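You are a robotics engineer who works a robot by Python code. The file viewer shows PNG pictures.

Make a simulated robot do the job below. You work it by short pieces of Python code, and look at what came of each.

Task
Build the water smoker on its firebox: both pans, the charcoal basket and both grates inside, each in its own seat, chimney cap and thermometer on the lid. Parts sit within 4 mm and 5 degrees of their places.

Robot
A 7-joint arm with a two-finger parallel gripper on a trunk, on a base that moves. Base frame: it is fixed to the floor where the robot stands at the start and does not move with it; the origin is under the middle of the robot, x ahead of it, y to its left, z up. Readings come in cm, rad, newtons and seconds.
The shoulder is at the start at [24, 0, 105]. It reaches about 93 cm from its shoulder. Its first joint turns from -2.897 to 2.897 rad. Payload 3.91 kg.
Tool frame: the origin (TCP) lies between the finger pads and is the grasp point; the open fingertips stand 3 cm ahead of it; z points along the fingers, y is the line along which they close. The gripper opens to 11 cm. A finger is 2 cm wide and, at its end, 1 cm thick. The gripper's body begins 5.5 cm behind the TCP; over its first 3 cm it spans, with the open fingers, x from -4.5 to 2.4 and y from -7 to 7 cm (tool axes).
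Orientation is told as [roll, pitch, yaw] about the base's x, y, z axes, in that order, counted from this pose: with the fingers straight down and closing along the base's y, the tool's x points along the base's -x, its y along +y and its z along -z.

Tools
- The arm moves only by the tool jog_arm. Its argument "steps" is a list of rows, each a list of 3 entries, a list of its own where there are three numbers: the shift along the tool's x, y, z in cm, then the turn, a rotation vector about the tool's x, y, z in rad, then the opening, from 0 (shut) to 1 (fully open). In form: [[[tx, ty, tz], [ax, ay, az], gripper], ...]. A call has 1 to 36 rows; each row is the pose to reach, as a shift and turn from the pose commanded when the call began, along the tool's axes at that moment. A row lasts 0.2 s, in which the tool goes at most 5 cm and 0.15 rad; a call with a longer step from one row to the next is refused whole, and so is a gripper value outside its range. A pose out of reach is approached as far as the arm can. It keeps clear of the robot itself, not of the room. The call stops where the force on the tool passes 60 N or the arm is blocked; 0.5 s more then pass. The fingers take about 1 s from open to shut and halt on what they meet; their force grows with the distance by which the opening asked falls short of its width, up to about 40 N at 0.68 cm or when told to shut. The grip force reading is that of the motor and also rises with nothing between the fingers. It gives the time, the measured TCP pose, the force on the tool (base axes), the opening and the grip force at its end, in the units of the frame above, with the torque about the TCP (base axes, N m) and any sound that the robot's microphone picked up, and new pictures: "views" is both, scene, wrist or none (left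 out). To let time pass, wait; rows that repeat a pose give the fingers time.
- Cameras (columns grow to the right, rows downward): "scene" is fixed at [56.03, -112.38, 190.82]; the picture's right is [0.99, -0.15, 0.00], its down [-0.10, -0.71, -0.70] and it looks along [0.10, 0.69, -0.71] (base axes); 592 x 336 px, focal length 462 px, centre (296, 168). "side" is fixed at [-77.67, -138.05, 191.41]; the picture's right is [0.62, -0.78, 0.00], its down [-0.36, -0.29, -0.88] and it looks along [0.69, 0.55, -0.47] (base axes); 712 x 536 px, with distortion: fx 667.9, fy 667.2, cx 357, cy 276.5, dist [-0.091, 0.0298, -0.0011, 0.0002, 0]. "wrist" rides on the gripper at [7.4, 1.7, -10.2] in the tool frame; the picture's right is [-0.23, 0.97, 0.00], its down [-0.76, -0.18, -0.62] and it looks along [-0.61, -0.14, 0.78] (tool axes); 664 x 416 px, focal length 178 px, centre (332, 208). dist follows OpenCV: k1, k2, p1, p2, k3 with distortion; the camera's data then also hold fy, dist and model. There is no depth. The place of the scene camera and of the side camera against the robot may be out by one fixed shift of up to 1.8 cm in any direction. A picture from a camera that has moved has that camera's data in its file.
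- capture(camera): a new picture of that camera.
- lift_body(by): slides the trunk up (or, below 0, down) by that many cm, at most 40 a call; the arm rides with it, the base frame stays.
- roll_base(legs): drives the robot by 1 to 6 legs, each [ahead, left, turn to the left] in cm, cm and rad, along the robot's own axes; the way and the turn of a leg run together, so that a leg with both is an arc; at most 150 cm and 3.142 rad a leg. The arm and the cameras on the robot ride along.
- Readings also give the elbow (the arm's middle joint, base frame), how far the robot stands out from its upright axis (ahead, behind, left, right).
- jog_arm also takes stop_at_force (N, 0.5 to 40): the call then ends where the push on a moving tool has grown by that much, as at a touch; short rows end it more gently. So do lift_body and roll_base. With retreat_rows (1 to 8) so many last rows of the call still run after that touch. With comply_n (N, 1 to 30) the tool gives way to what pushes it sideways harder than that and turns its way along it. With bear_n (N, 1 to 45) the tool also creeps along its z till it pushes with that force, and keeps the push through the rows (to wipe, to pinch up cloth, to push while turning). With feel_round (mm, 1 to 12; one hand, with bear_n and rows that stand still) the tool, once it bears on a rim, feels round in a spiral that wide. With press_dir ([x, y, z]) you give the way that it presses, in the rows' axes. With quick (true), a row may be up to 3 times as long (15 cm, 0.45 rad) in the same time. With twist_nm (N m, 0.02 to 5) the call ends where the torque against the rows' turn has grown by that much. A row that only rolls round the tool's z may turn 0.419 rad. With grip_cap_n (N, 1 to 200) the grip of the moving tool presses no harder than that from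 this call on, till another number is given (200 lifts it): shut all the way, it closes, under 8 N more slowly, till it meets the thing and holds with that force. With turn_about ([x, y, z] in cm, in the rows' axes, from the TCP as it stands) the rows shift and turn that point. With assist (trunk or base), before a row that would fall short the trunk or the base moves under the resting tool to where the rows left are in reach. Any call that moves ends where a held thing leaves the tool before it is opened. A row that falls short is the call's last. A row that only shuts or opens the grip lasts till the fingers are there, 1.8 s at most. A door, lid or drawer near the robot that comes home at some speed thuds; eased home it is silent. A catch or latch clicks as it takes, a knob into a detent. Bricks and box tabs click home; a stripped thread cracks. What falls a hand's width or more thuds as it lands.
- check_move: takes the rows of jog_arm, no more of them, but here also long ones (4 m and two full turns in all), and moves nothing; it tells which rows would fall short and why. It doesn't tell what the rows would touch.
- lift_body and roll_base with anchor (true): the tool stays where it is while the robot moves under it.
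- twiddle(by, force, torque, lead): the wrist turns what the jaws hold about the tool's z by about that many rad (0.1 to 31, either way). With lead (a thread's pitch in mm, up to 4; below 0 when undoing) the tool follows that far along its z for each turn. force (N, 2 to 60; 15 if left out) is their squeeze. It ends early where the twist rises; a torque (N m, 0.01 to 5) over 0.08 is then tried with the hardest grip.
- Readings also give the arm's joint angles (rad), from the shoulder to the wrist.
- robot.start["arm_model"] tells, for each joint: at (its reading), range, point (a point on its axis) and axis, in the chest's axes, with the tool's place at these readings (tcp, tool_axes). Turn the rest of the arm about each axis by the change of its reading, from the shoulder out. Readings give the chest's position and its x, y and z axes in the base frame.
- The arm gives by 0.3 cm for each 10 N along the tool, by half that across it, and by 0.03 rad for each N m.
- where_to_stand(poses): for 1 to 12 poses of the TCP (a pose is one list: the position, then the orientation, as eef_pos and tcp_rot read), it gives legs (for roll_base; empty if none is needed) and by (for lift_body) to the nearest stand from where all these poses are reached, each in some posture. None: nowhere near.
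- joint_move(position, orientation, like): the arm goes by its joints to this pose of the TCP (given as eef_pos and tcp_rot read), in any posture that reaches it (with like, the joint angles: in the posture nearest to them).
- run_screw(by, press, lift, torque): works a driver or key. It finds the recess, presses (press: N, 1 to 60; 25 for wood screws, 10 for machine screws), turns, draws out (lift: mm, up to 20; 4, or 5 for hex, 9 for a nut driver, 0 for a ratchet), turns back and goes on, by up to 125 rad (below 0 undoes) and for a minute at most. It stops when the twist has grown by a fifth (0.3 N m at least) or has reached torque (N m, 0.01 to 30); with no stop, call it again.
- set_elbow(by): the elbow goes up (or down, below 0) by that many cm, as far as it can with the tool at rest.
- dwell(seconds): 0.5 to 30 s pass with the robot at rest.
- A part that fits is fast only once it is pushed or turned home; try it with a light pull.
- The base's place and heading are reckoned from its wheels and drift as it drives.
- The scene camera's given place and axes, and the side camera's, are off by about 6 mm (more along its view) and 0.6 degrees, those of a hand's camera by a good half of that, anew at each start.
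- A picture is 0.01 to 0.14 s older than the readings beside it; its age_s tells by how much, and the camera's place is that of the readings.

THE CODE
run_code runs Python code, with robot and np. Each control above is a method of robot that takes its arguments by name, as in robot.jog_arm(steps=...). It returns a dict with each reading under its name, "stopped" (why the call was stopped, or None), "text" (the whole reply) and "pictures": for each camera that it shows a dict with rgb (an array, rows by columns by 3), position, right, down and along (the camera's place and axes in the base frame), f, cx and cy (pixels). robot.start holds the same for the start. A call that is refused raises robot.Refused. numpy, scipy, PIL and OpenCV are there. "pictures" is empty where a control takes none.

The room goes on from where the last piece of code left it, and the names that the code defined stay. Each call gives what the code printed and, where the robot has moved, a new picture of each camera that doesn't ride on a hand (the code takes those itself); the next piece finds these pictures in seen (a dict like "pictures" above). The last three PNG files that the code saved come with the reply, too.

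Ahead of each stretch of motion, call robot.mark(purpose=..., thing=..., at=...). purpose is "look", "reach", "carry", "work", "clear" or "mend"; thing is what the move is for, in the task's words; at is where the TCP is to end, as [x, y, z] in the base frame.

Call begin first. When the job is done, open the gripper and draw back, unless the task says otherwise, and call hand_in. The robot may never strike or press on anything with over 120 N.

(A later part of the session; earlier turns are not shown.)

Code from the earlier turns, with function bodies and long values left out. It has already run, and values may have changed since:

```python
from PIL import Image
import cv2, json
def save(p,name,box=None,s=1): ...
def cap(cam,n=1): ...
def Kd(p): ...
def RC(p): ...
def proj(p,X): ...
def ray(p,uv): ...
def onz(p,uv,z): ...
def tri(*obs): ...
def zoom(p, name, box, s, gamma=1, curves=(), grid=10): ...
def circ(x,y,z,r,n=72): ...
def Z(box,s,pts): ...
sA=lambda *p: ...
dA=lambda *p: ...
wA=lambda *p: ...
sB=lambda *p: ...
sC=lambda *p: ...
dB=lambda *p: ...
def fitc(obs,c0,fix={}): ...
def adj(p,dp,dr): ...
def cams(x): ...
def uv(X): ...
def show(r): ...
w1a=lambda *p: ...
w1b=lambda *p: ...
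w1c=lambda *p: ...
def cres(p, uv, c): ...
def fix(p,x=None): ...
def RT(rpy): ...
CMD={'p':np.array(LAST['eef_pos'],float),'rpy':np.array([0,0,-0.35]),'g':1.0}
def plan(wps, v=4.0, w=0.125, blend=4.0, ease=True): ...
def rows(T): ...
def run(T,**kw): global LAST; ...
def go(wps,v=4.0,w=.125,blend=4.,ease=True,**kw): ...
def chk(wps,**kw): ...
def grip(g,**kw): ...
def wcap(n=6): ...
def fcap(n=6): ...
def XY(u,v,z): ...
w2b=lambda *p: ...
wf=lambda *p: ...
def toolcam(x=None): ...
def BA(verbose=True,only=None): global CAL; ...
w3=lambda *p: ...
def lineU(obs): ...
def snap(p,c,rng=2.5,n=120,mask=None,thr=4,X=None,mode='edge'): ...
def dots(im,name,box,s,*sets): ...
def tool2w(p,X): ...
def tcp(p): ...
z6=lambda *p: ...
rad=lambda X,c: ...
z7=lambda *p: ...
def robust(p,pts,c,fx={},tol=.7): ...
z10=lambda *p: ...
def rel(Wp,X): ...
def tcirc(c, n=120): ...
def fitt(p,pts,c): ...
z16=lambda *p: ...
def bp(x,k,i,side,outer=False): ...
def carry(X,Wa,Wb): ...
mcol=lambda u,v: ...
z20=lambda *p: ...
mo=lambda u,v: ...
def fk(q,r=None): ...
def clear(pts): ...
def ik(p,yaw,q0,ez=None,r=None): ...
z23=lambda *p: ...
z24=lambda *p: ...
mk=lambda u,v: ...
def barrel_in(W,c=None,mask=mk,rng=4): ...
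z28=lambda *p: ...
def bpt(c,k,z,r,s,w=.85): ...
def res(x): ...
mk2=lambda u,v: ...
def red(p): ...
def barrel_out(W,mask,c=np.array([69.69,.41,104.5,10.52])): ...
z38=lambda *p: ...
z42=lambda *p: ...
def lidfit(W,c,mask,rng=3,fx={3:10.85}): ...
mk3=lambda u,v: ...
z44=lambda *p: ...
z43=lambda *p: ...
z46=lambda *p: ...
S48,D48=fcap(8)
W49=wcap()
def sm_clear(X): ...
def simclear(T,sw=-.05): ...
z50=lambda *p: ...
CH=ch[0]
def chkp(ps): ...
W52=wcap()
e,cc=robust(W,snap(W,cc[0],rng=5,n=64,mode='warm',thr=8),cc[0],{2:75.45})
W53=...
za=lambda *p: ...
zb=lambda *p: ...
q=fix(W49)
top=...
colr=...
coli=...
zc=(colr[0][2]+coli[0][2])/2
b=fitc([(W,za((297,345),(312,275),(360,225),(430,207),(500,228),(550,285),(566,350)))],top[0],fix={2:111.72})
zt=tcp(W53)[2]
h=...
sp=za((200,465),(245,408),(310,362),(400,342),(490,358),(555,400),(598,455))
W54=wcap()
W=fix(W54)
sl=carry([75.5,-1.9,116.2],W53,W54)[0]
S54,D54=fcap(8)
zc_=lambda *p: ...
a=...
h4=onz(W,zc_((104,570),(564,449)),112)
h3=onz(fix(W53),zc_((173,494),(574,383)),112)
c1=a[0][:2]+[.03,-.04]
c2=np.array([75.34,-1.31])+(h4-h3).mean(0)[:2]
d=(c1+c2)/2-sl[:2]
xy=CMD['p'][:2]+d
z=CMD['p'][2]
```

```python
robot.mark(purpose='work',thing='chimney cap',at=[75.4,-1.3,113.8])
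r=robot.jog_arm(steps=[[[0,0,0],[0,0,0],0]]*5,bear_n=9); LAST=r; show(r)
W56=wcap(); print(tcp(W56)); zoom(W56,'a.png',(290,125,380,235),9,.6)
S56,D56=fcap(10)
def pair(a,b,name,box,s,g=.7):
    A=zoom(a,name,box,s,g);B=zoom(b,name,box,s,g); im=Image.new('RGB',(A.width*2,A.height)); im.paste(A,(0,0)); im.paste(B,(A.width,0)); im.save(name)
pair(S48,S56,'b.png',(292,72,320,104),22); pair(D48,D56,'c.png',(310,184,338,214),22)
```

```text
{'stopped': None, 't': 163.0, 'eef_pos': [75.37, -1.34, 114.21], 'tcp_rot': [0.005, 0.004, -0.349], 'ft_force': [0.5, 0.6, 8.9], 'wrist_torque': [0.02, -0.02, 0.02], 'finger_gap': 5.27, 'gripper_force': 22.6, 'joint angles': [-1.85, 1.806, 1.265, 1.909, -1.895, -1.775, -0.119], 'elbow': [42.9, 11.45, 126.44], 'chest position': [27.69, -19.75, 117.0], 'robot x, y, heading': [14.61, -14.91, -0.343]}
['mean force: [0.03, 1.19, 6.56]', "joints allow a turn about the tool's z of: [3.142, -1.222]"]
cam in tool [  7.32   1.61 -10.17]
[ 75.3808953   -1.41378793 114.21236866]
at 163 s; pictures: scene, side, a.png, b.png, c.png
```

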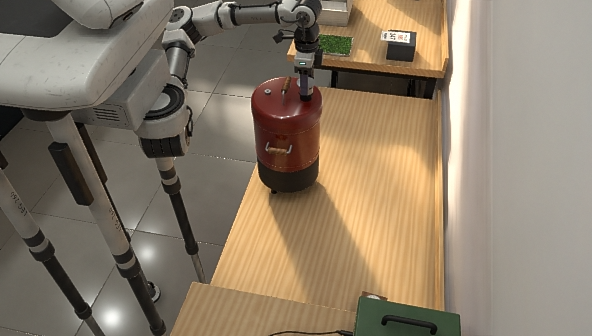

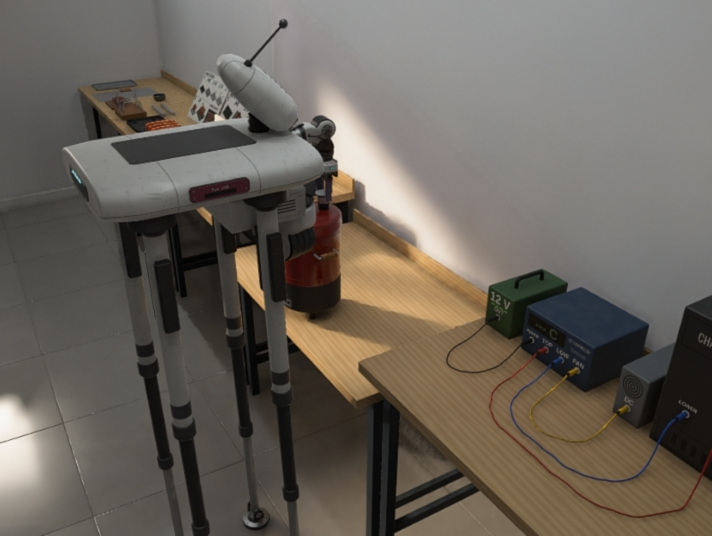

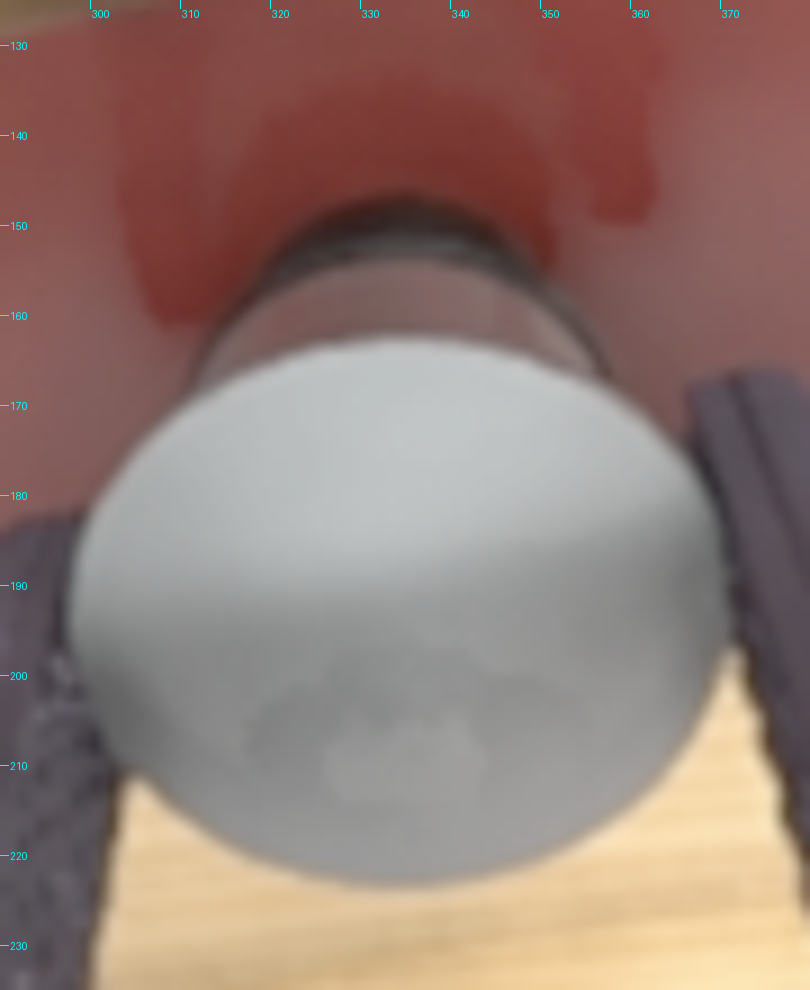

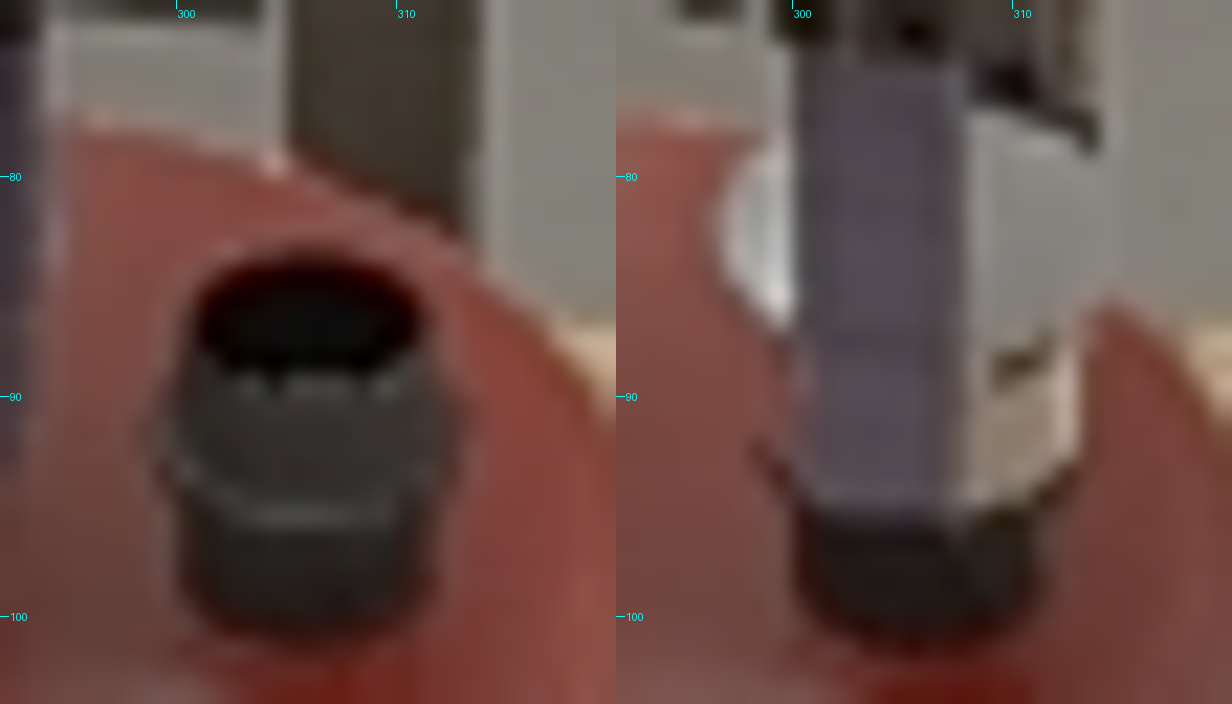

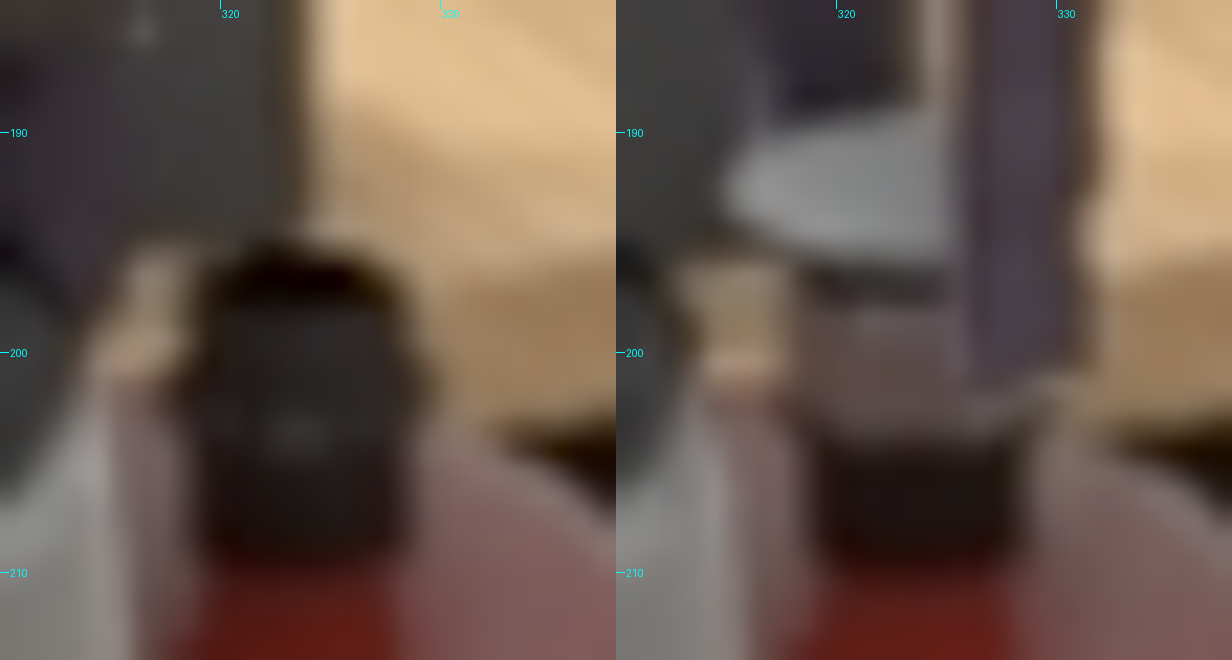

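```python
CMD['p']=np.array(LAST['eef_pos'])-[0,0,.27]
robot.mark(purpose='clear',thing='chimney cap',at=[75.4,-1.3,120.])
run(np.array([np.r_[CMD['p']+[0,0,.25],CMD['rpy'],0],np.r_[CMD['p']+[0,0,.25],CMD['rpy'],.66]]))
go([([*CMD['p'][:2],120],None,None)],v=3.5)
W57=wcap(); W=fix(W57); print(tcp(W57)); S57,D57=fcap(12)
pair(S48,S57,'b.png',(292,72,320,104),22); pair(D48,D57,'c.png',(310,184,338,214),22)
zoom(W,'a.png',(220,0,450,250),4.5,.7)
np.set_printoptions(linewidth=200)
print(S48['rgb'][82:103,303:310].mean((1,2)).round());print(S57['rgb'][82:103,303:310].mean((1,2)).round())
print(D48['rgb'][193:212,322:326].mean((1,2)).round());print(D57['rgb'][193:212,322:326].mean((1,2)).round())
```

```text
{'stopped': None, 't': 163.9, 'eef_pos': [75.37, -1.45, 114.13], 'tcp_rot': [0.005, 0.004, -0.349], 'ft_force': [-0.4, -0.3, 0.1], 'wrist_torque': [0.01, 0.02, -0.01], 'finger_gap': 7.25, 'gripper_force': 0.1, 'joint angles': [-1.85, 1.805, 1.265, 1.911, -1.895, -1.773, -0.12], 'elbow': [42.54, 11.46, 126.25], 'chest position': [27.74, -19.75, 116.98], 'robot x, y, heading': [14.61, -14.91, -0.343]}
["joints allow a turn about the tool's z of: [3.142, -1.047]", 'heard: snap']
cmd [ 75.37  -1.34 114.19] [ 0.     0.    -0.354]
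{'stopped': None, 't': 165.0, 'eef_pos': [75.4, -1.37, 120.03], 'tcp_rot': [0.005, 0.005, -0.35], 'ft_force': [0.8, 0.6, -0.8], 'wrist_torque': [-0.01, 0.0, -0.03], 'finger_gap': 7.25, 'gripper_force': 0.1, 'joint angles': [-1.829, 1.881, 1.185, 1.817, -1.976, -1.852, -0.096], 'elbow': [43.2, 10.42, 129.43], 'chest position': [27.74, -19.75, 116.99], 'robot x, y, heading': [14.6, -14.91, -0.343]}
["joints allow a turn about the tool's z of: [3.142, -0.524]"]
cmd [ 75.37  -1.34 120.  ] [ 0.     0.    -0.354]
cam in tool [  7.31   1.71 -10.14]
[ 75.45726615  -1.35660538 119.99505454]
[65. 41.  6.  3.  3.  3.  2. 30. 27. 24. 24. 22. 26. 36. 17. 15. 13. 12. 13. 25. 33.]
[128. 126. 127. 127. 131. 118.  59.  66.  96.  86.  85.  87.  89.  26.  16.  17.  14.  12.  12.  21.  34.]
[62. 66. 26.  2.  4. 14. 18. 17. 16. 18. 22. 18. 11.  9.  9.  8. 10. 18. 24.]
[130. 130.  88.  36.  31.  61.  65.  62.  62.  60.  44.  20.  10.  10.   9.   8.  10.  20.  27.]
at 165 s; pictures: scene, side, b.png, c.png, a.png
```

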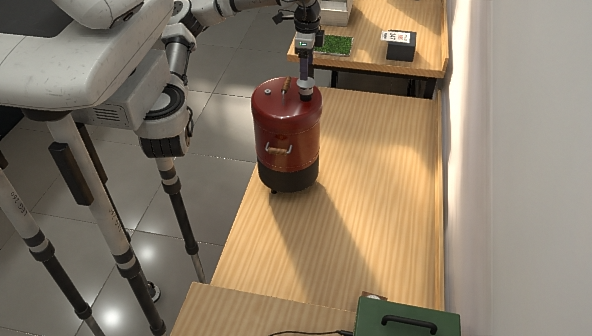

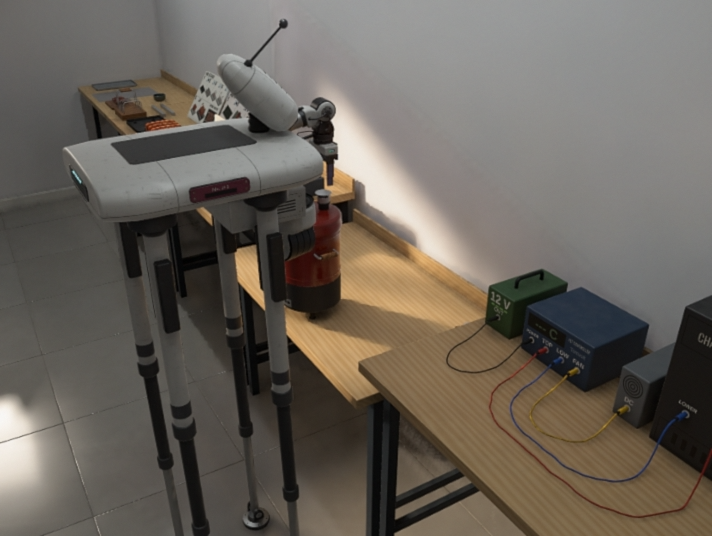

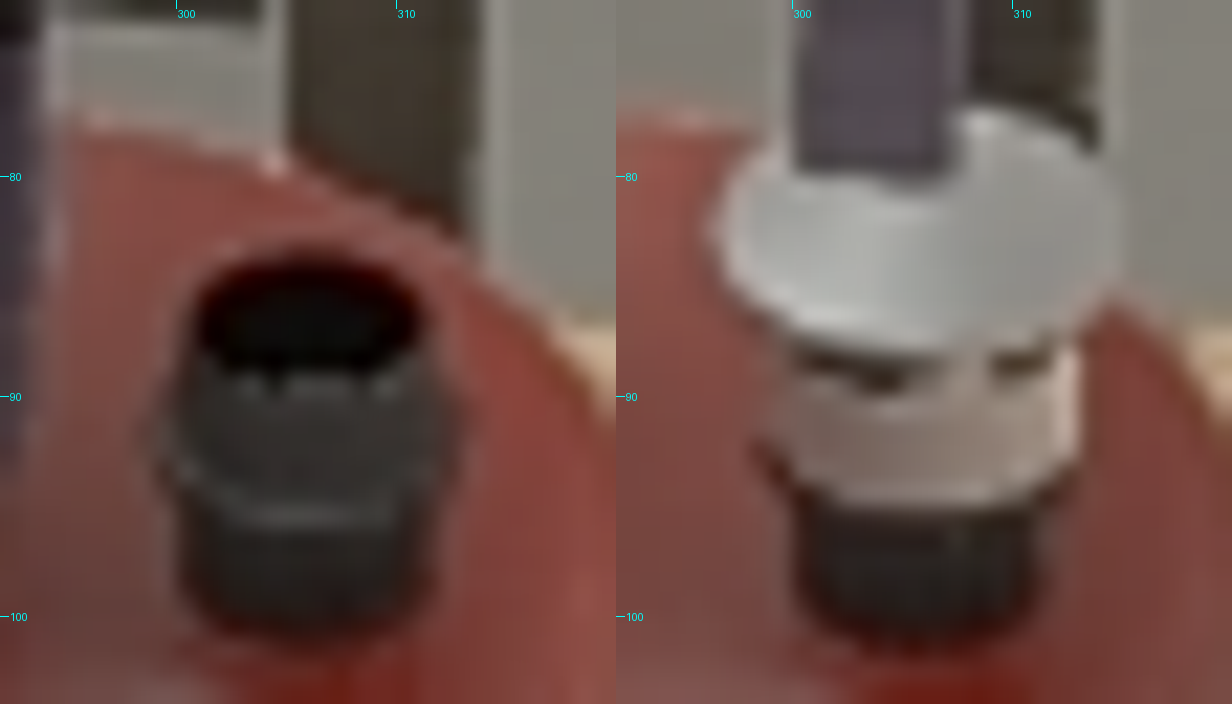

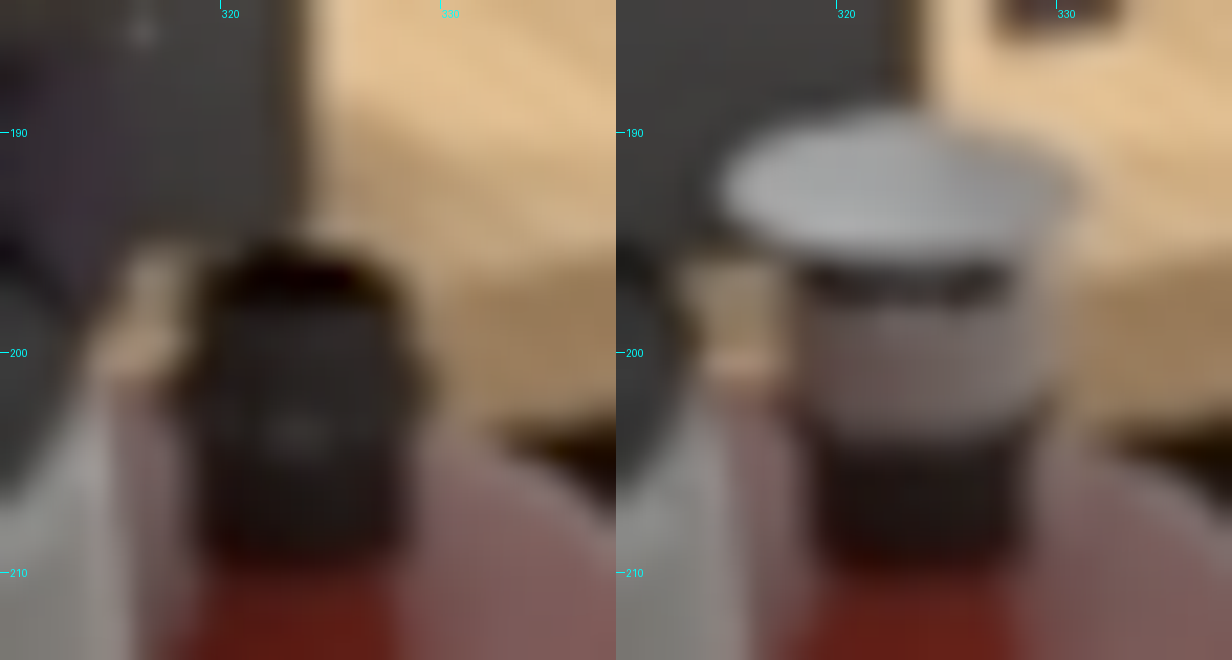

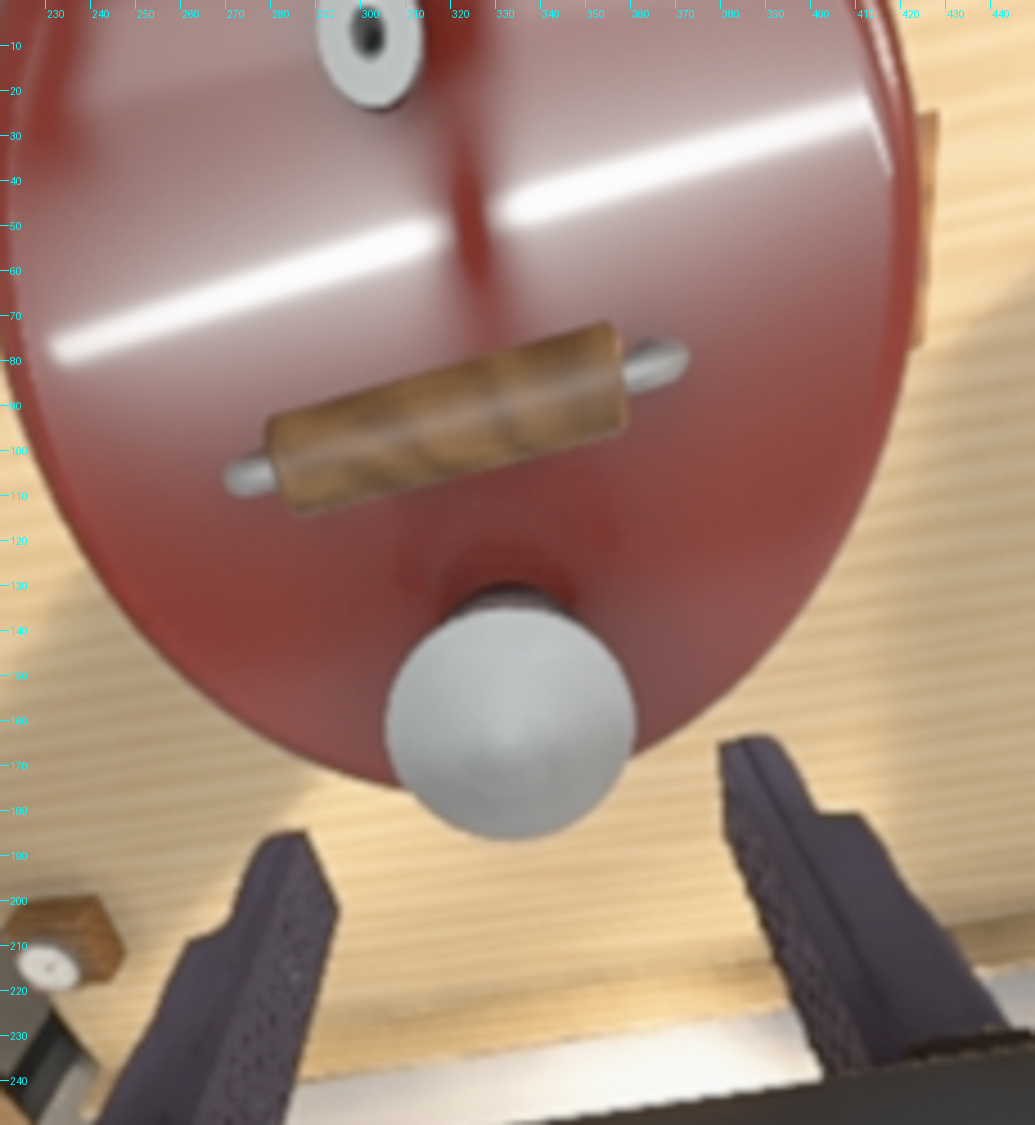

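```python
e,hh=robust(W,snap(W,[75.3,-1.3,113.4,2.72],rng=4,n=48,mode='warm'),[75.3,-1.3,113.4,2.72],{3:2.71}); print('hat',hh)
PORT2=onz(W,Z((220,0),4.5,[(370,37)]),108.74)[0]; print(PORT2)
robot.mark(purpose='reach',thing='chimney cap',at=[75.4,-1.3,114.2])
go([([*CMD['p'][:2],114.2],None,None)],v=3)
grip(0)
robot.mark(purpose='work',thing='chimney cap',at=[75.4,-1.3,114.3])
Wa=wcap()
r=robot.jog_arm(steps=[[[0,0,-.04*i],[0,0,0],0] for i in range(1,11)],stop_at_force=2.2); LAST=r; show(r)
Wb=wcap(); pair(Wa,Wb,'a.png',(250,60,410,235),4)
```

```text
hat (array([ 75.21,  -1.22, 113.74,   2.71]), 0.2)
[ 64.44873179   2.70518644 108.74      ]
{'stopped': None, 't': 166.2, 'eef_pos': [75.32, -1.34, 113.99], 'tcp_rot': [0.008, 0.005, -0.349], 'ft_force': [0.2, -1.2, -0.5], 'wrist_torque': [0.01, -0.01, 0.0], 'finger_gap': 7.25, 'gripper_force': 0.0, 'joint angles': [-1.852, 1.803, 1.267, 1.913, -1.894, -1.773, -0.119], 'elbow': [42.59, 11.37, 126.25], 'chest position': [27.75, -19.74, 116.97], 'robot x, y, heading': [14.61, -14.91, -0.343]}
["joints allow a turn about the tool's z of: [3.142, -1.047]"]
cmd [ 75.37  -1.34 114.2 ] [ 0.     0.    -0.354]
{'stopped': None, 't': 167.7, 'eef_pos': [75.32, -1.36, 113.99], 'tcp_rot': [0.005, 0.003, -0.347], 'ft_force': [-0.2, 0.7, 0.0], 'wrist_torque': [-0.01, 0.02, -0.01], 'finger_gap': 5.28, 'gripper_force': 23.4, 'joint angles': [-1.852, 1.803, 1.267, 1.913, -1.894, -1.773, -0.12], 'elbow': [42.59, 11.37, 126.25], 'chest position': [27.74, -19.75, 116.97], 'robot x, y, heading': [14.61, -14.91, -0.343]}
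['mean force: [0.28, -0.12, -0.13]', "joints allow a turn about the tool's z of: [3.142, -1.047]"]
cmd [ 75.37  -1.34 114.2 ] [ 0.     0.    -0.354]
cam in tool [  7.32   1.66 -10.24]
{'stopped': "stopped in row 3: the force on the tool changed by as much as was asked; the commanded pose now lies on the row's line, as far along as the tool got", 't': 168.8, 'eef_pos': [75.32, -1.39, 113.99], 'tcp_rot': [0.006, 0.002, -0.35], 'ft_force': [-1.4, 0.9, -0.2], 'wrist_torque': [0.0, 0.0, 0.0], 'finger_gap': 5.28, 'gripper_force': 23.6, 'joint angles': [-1.852, 1.803, 1.265, 1.913, -1.894, -1.775, -0.122], 'elbow': [42.59, 11.37, 126.25], 'chest position': [27.76, -19.73, 116.96], 'robot x, y, heading': [14.61, -14.91, -0.343]}
["joints allow a turn about the tool's z of: [3.142, -1.047]", "stopped in row 3: the force on the tool changed by as much as was asked; the commanded pose now lies on the row's line, as far along as the tool got"]
cam in tool [  7.31   1.65 -10.25]
at 169 s; pictures: scene, side, a.png
```

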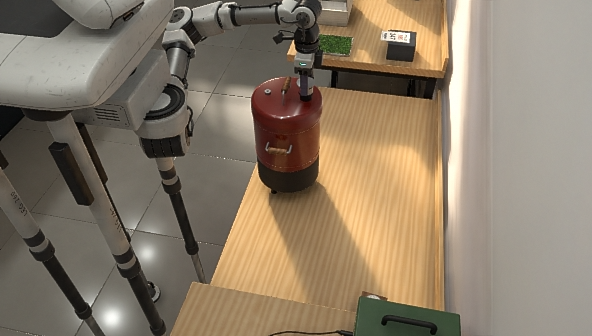

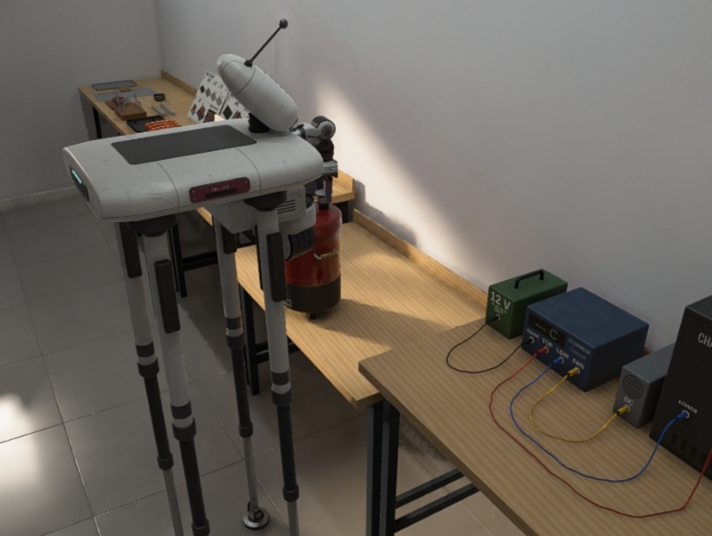

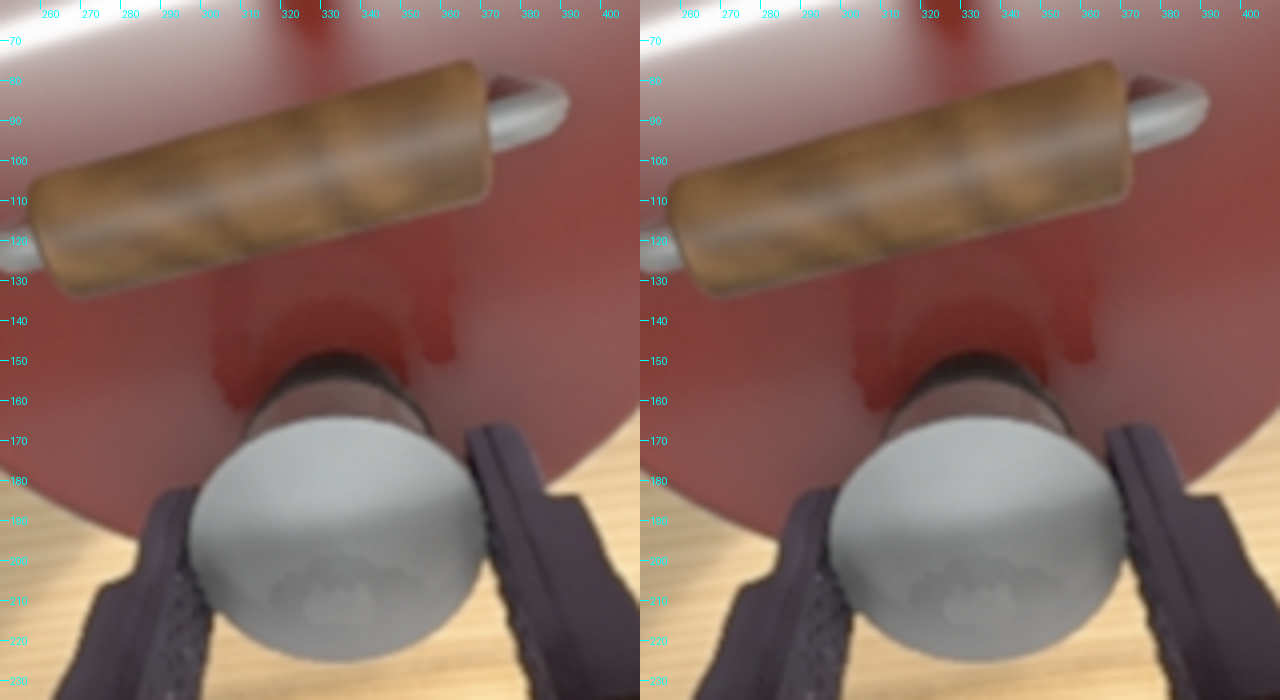

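```python
r=robot.jog_arm(steps=[[[0,0,-.14],[0,0,0],0]]*5); LAST=r; show(r)
Wc=wcap(); pair(Wb,Wc,'a.png',(250,60,410,235),4)
def shift(a,b,box):
    f=lambda p:p['rgb'][box[1]:box[3],box[0]:box[2]].astype(np.float32).mean(2)
    return cv2.findTransformECC(f(a),f(b),np.eye(2,3,dtype=np.float32),cv2.MOTION_TRANSLATION)[1][:,2].round(2)
print('handle',shift(Wb,Wc,(350,65,405,120)),'cap',shift(Wb,Wc,(310,205,360,232)))
```

```text
{'stopped': None, 't': 169.9, 'eef_pos': [75.26, -1.38, 114.4], 'tcp_rot': [0.006, 0.002, -0.35], 'ft_force': [-0.4, -0.1, -0.4], 'wrist_torque': [-0.01, 0.01, 0.02], 'finger_gap': 5.28, 'gripper_force': 23.1, 'joint angles': [-1.85, 1.806, 1.26, 1.909, -1.897, -1.778, -0.122], 'elbow': [42.66, 11.37, 126.2], 'chest position': [27.74, -19.74, 116.97], 'robot x, y, heading': [14.61, -14.91, -0.343]}
['mean force: [-0.55, 0.68, -0.29]', "joints allow a turn about the tool's z of: [3.142, -1.047]", 'heard: pop']
cam in tool [  7.32   1.71 -10.2 ]
handle [-0.69 -0.52] cap [ 0.17 -0.02]
at 170 s; pictures: scene, side, a.png
```

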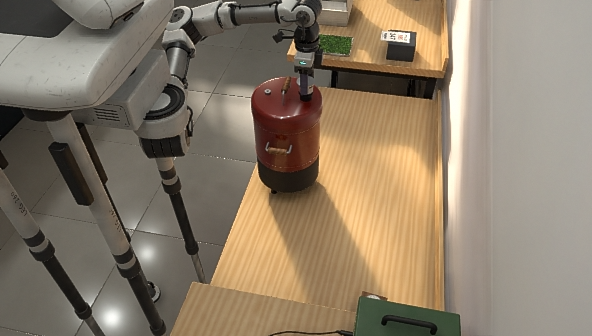

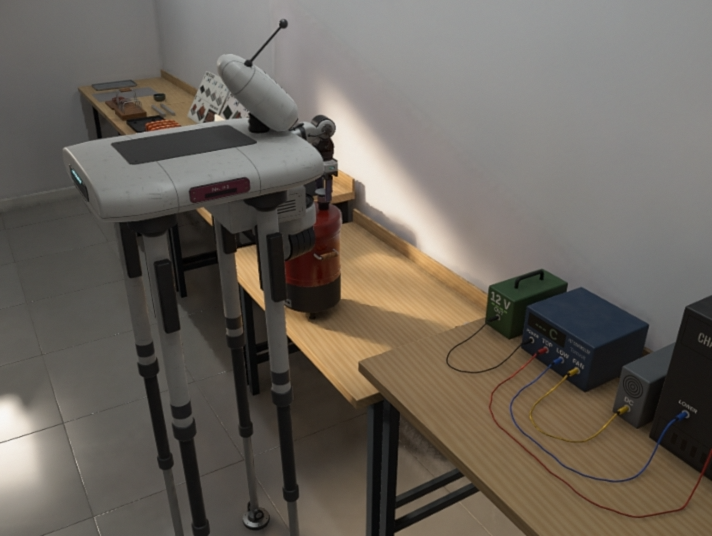

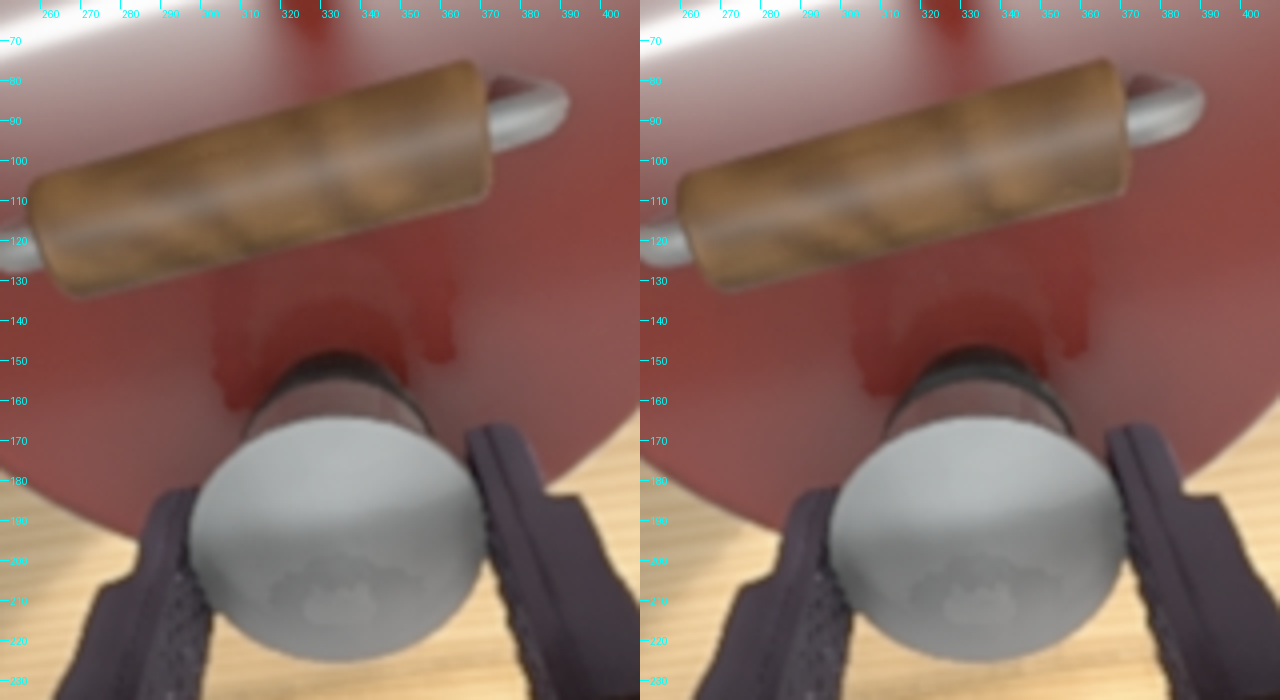

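```python
CMD['p']=np.array([75.3,-1.37,114.35])
robot.mark(purpose='mend',thing='chimney cap',at=[75.3,-1.37,114.0])
p0=CMD['p'].copy()
go([(p0+[0,0,2.2],None,None)],v=1.2)
print(shift(Wc,wcap(3),(310,205,360,232)))
go([(p0+[0,0,.1],None,None)],v=.45,stop_at_force=4)
if LAST['eef_pos'][2]<114.8:
    r=robot.jog_arm(steps=[[[0,0,0],[0,0,0],0]]*10,bear_n=12); LAST=r; show(r)
Wd=wcap(); pair(Wb,Wd,'a.png',(250,60,410,235),4); print('handle',shift(Wb,Wd,(350,65,405,120)),'cap',shift(Wb,Wd,(310,205,360,232)))
```

```text
{'stopped': None, 't': 171.0, 'eef_pos': [75.36, -1.31, 116.6], 'tcp_rot': [0.006, 0.002, -0.35], 'ft_force': [1.1, 0.4, 0.5], 'wrist_torque': [0.0, 0.0, 0.0], 'finger_gap': 5.28, 'gripper_force': 23.3, 'joint angles': [-1.841, 1.829, 1.223, 1.876, -1.927, -1.813, -0.115], 'elbow': [42.95, 11.43, 127.34], 'chest position': [27.74, -19.75, 116.97], 'robot x, y, heading': [14.61, -14.91, -0.343]}
["joints allow a turn about the tool's z of: [3.142, -0.873]"]
cmd [ 75.3   -1.37 116.55] [ 0.     0.    -0.354]
cam in tool [  7.38   1.5  -10.25]
[-0.44  0.02]
{'stopped': None, 't': 172.8, 'eef_pos': [75.34, -1.28, 114.54], 'tcp_rot': [0.006, 0.002, -0.35], 'ft_force': [0.3, 0.8, 0.0], 'wrist_torque': [-0.02, -0.02, 0.02], 'finger_gap': 5.28, 'gripper_force': 23.8, 'joint angles': [-1.845, 1.798, 1.25, 1.906, -1.894, -1.792, -0.124], 'elbow': [42.71, 11.51, 126.22], 'chest position': [27.74, -19.74, 116.97], 'robot x, y, heading': [14.61, -14.91, -0.343]}
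["joints allow a turn about the tool's z of: [3.142, -1.047]"]
cmd [ 75.3   -1.37 114.45] [ 0.     0.    -0.354]
{'stopped': None, 't': 175.0, 'eef_pos': [75.37, -1.38, 114.14], 'tcp_rot': [0.008, 0.0, -0.347], 'ft_force': [0.8, 0.1, 12.0], 'wrist_torque': [0.01, -0.03, -0.01], 'finger_gap': 5.28, 'gripper_force': 22.9, 'joint angles': [-1.847, 1.785, 1.257, 1.915, -1.88, -1.785, -0.127], 'elbow': [42.83, 11.78, 125.6], 'chest position': [27.61, -19.75, 116.95], 'robot x, y, heading': [14.61, -14.91, -0.343]}
['mean force: [0.25, 0.43, 9.22]', "joints allow a turn about the tool's z of: [3.142, -1.396]"]
cam in tool [  7.39   1.66 -10.03]
handle [ 0.46 -0.03] cap [ 0.13 -0.02]
at 175 s; pictures: scene, side, a.png
```

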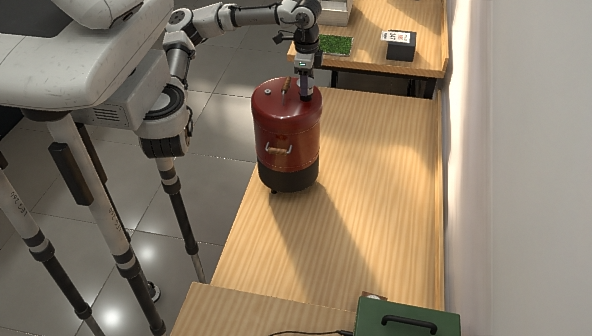

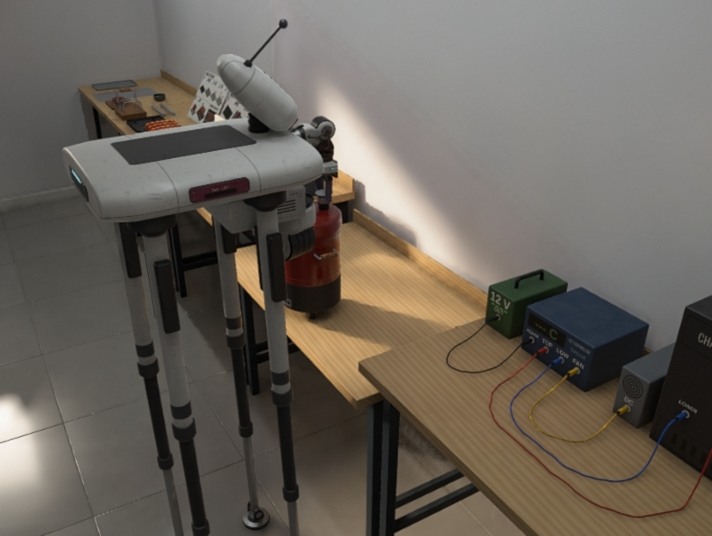

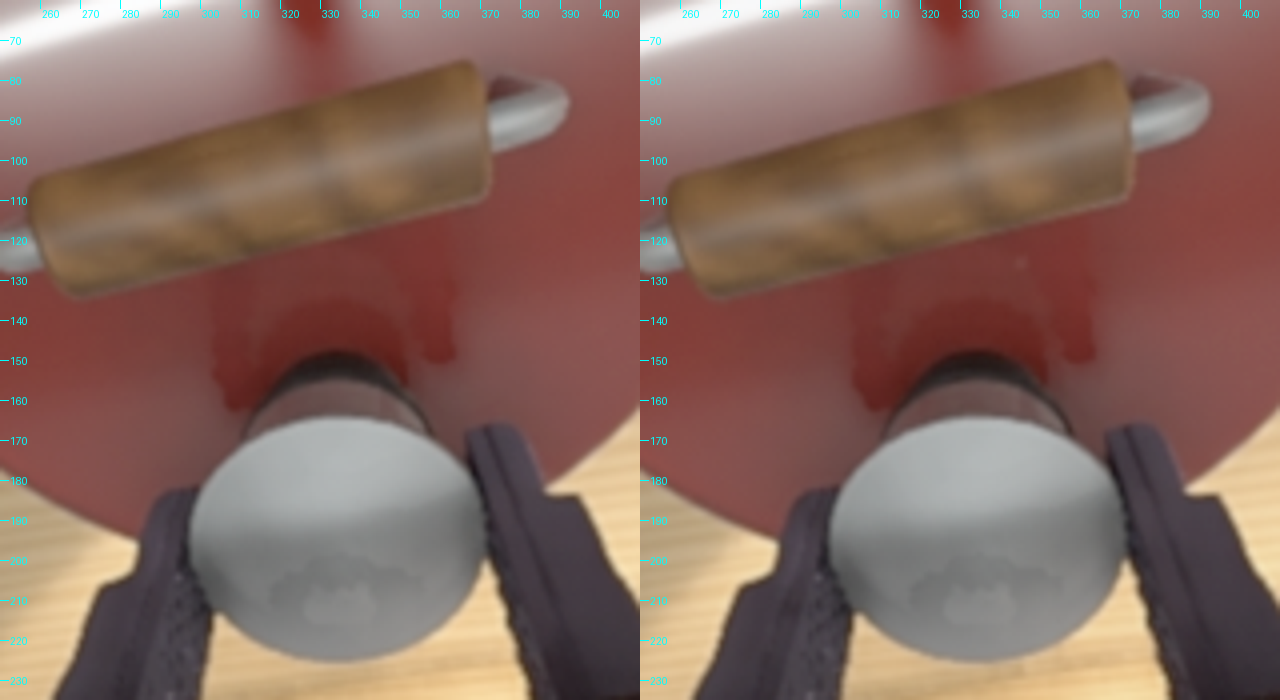

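```python
CMD['p']=np.array([75.35,-1.37,114.07-.36])
robot.mark(purpose='clear',thing='chimney cap',at=[75.35,-1.37,120.])
run(np.array([np.r_[CMD['p']+[0,0,.28],CMD['rpy'],0],np.r_[CMD['p']+[0,0,.28],CMD['rpy'],.66]]))
We=wcap(); pair(Wb,We,'a.png',(250,60,410,235),4); print('handle',shift(Wb,We,(350,65,405,120)),'cap',shift(Wb,We,(310,205,360,232)))
```

```text
{'stopped': None, 't': 175.9, 'eef_pos': [75.36, -1.37, 113.64], 'tcp_rot': [0.005, 0.008, -0.347], 'ft_force': [0.3, -0.4, 0.2], 'wrist_torque': [0.04, 0.0, 0.01], 'finger_gap': 7.24, 'gripper_force': 0.0, 'joint angles': [-1.852, 1.812, 1.279, 1.915, -1.897, -1.763, -0.12], 'elbow': [42.35, 11.37, 126.3], 'chest position': [27.66, -19.74, 116.95], 'robot x, y, heading': [14.6, -14.91, -0.343]}
["joints allow a turn about the tool's z of: [3.142, -1.047]"]
cmd [ 75.35  -1.37 113.99] [ 0.     0.    -0.354]
cam in tool [  7.31   1.65 -10.3 ]
handle [1.21 0.42] cap [0.44 2.12]
at 176 s; pictures: scene, side, a.png
```

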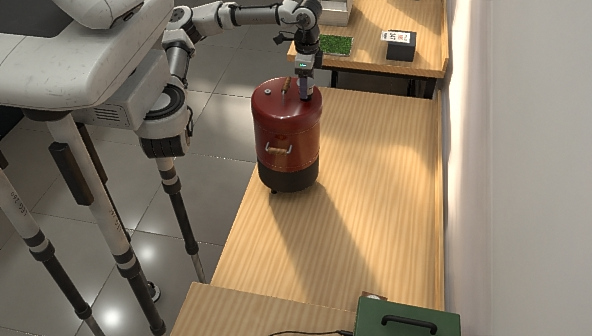

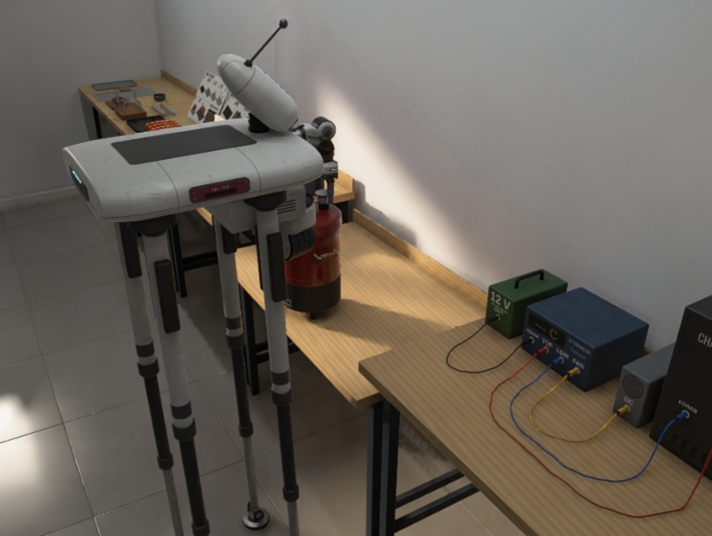

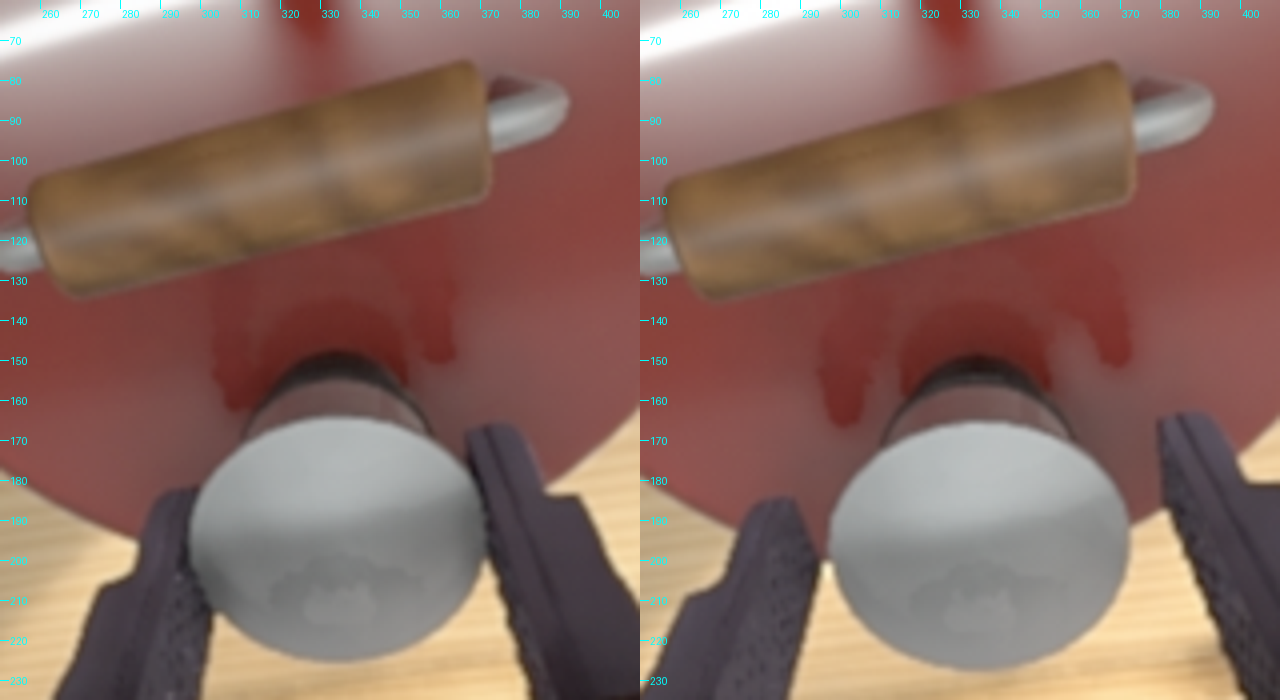

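```python
robot.mark(purpose='work',thing='chimney cap',at=[75.35,-1.37,114.])
grip(0)
Wf=wcap(4)
r=robot.jog_arm(steps=[[[0,0,-.04*i],[0,0,0],0] for i in range(1,11)],stop_at_force=2.2); LAST=r; show(r)
Wg=wcap(4); pair(Wf,Wg,'a.png',(250,60,410,235),4); print('handle',shift(Wf,Wg,(350,65,405,120)),'cap',shift(Wf,Wg,(310,205,360,232)))
```

```text
{'stopped': None, 't': 177.4, 'eef_pos': [75.37, -1.36, 113.67], 'tcp_rot': [0.005, 0.008, -0.347], 'ft_force': [0.2, -0.5, -0.5], 'wrist_torque': [0.01, -0.02, 0.0], 'finger_gap': 5.25, 'gripper_force': 23.8, 'joint angles': [-1.852, 1.812, 1.279, 1.915, -1.897, -1.763, -0.12], 'elbow': [42.35, 11.37, 126.3], 'chest position': [27.75, -19.64, 117.02], 'robot x, y, heading': [14.61, -14.91, -0.343]}
['mean force: [0.25, 0.07, -0.34]', "joints allow a turn about the tool's z of: [3.142, -1.047]"]
cmd [ 75.35  -1.37 113.99] [ 0.     0.    -0.354]
cam in tool [  7.31   1.65 -10.29]
{'stopped': None, 't': 179.6, 'eef_pos': [75.39, -1.3, 114.05], 'tcp_rot': [0.005, 0.009, -0.35], 'ft_force': [-0.5, -0.2, 0.1], 'wrist_torque': [0.02, 0.01, 0.02], 'finger_gap': 5.25, 'gripper_force': 23.5, 'joint angles': [-1.852, 1.815, 1.274, 1.909, -1.901, -1.768, -0.119], 'elbow': [42.67, 11.3, 126.75], 'chest position': [27.75, -19.64, 117.02], 'robot x, y, heading': [14.61, -14.91, -0.343]}
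["joints allow a turn about the tool's z of: [3.142, -1.047]"]
cam in tool [  7.32   1.55 -10.09]
handle [-1.05 -0.54] cap [ 0.04 -0.02]
at 180 s; pictures: scene, side, a.png
```

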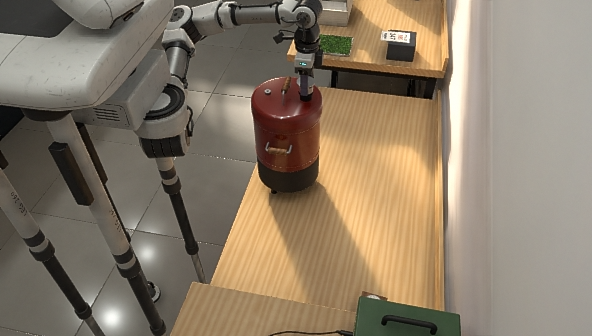

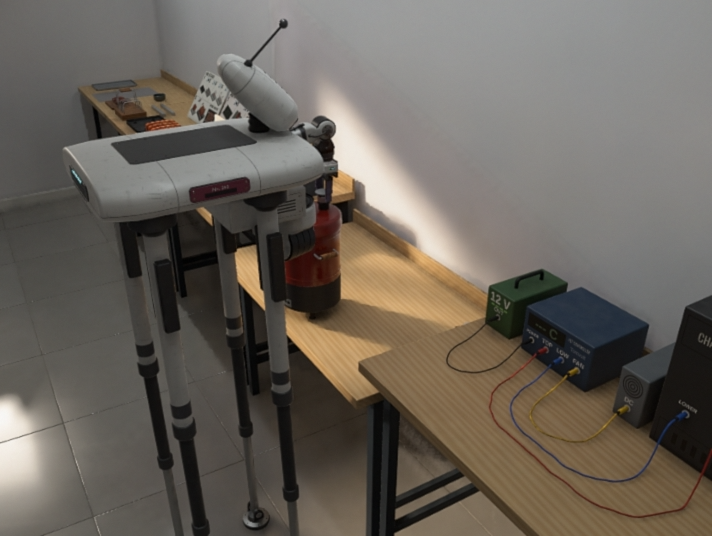

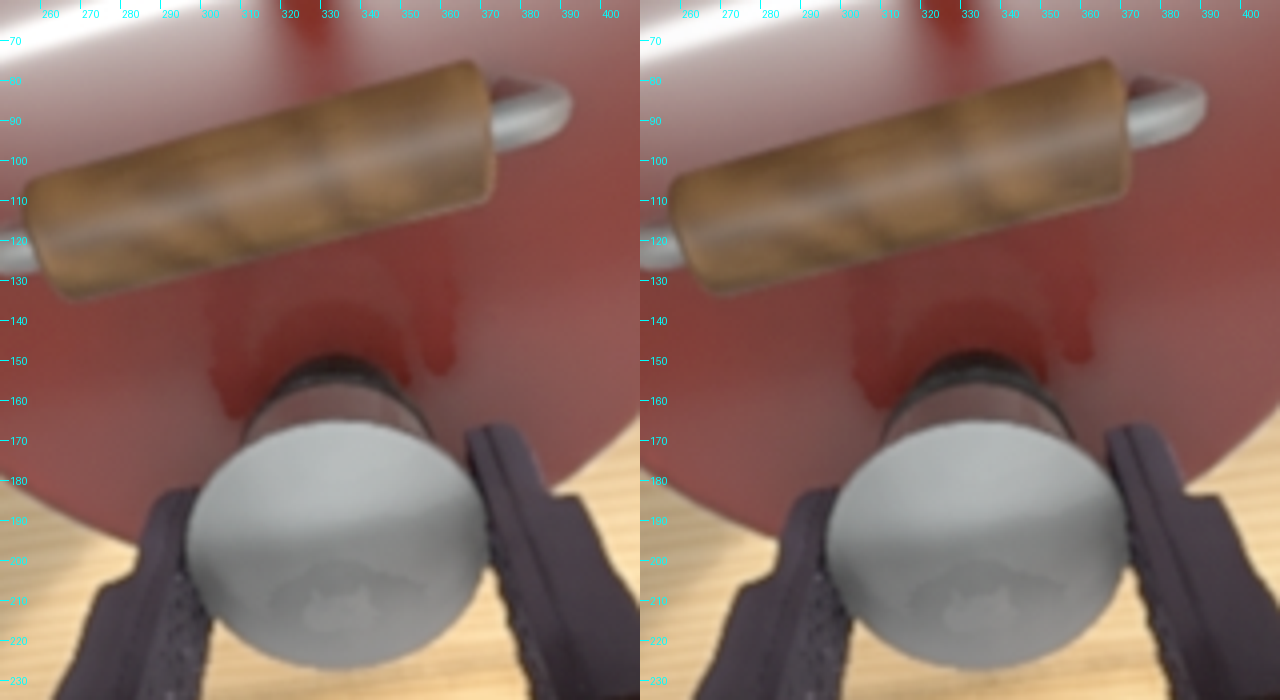

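```python
CMD['p']=np.array([75.37,-1.35,114.1]); p0=CMD['p'].copy()
robot.mark(purpose='mend',thing='chimney cap',at=[75.3,-1.33,113.8])
go([(p0+[0,0,7],None,None)],v=3)
go([(p0+[-.05,.02,2.7],None,None)],v=2)
Wh=wcap(); W=fix(Wh); zt=tcp(Wh)[2]; print(tcp(Wh))
zoom(W,'a.png',(290,115,380,235),9,.55)
print('vs W54 handle',shift(W54,Wh,(345,70,390,110)),'collar',shift(W54,Wh,(305,132,360,152)),'cap',shift(W54,Wh,(310,205,360,232)))
```

```text
{'stopped': None, 't': 180.9, 'eef_pos': [75.44, -1.35, 121.23], 'tcp_rot': [0.005, 0.008, -0.35], 'ft_force': [-0.4, -0.5, -0.8], 'wrist_torque': [-0.01, 0.0, 0.0], 'finger_gap': 5.25, 'gripper_force': 22.8, 'joint angles': [-1.824, 1.906, 1.173, 1.794, -1.997, -1.866, -0.093], 'elbow': [43.42, 10.07, 130.09], 'chest position': [27.74, -19.64, 117.0], 'robot x, y, heading': [14.61, -14.91, -0.343]}
["joints allow a turn about the tool's z of: [3.142, -0.175]"]
cmd [ 75.37  -1.35 121.1 ] [ 0.     0.    -0.354]
{'stopped': None, 't': 182.2, 'eef_pos': [75.28, -1.39, 116.83], 'tcp_rot': [0.005, 0.009, -0.35], 'ft_force': [0.3, 0.0, -0.5], 'wrist_torque': [-0.01, 0.0, 0.01], 'finger_gap': 5.25, 'gripper_force': 23.6, 'joint angles': [-1.845, 1.854, 1.232, 1.869, -1.944, -1.805, -0.108], 'elbow': [42.57, 10.68, 128.17], 'chest position': [27.71, -19.65, 116.89], 'robot x, y, heading': [14.6, -14.91, -0.343]}
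["joints allow a turn about the tool's z of: [3.142, -0.698]"]
cmd [ 75.32  -1.33 116.8 ] [ 0.     0.    -0.354]
cam in tool [  7.33   1.65 -10.21]
[ 75.29882876  -1.43257464 116.86590027]
vs W54 handle [ 1.98 -1.39] collar [ 0.54 -0.74] cap [-2.17  3.08]
at 182 s; pictures: scene, side, a.png
```

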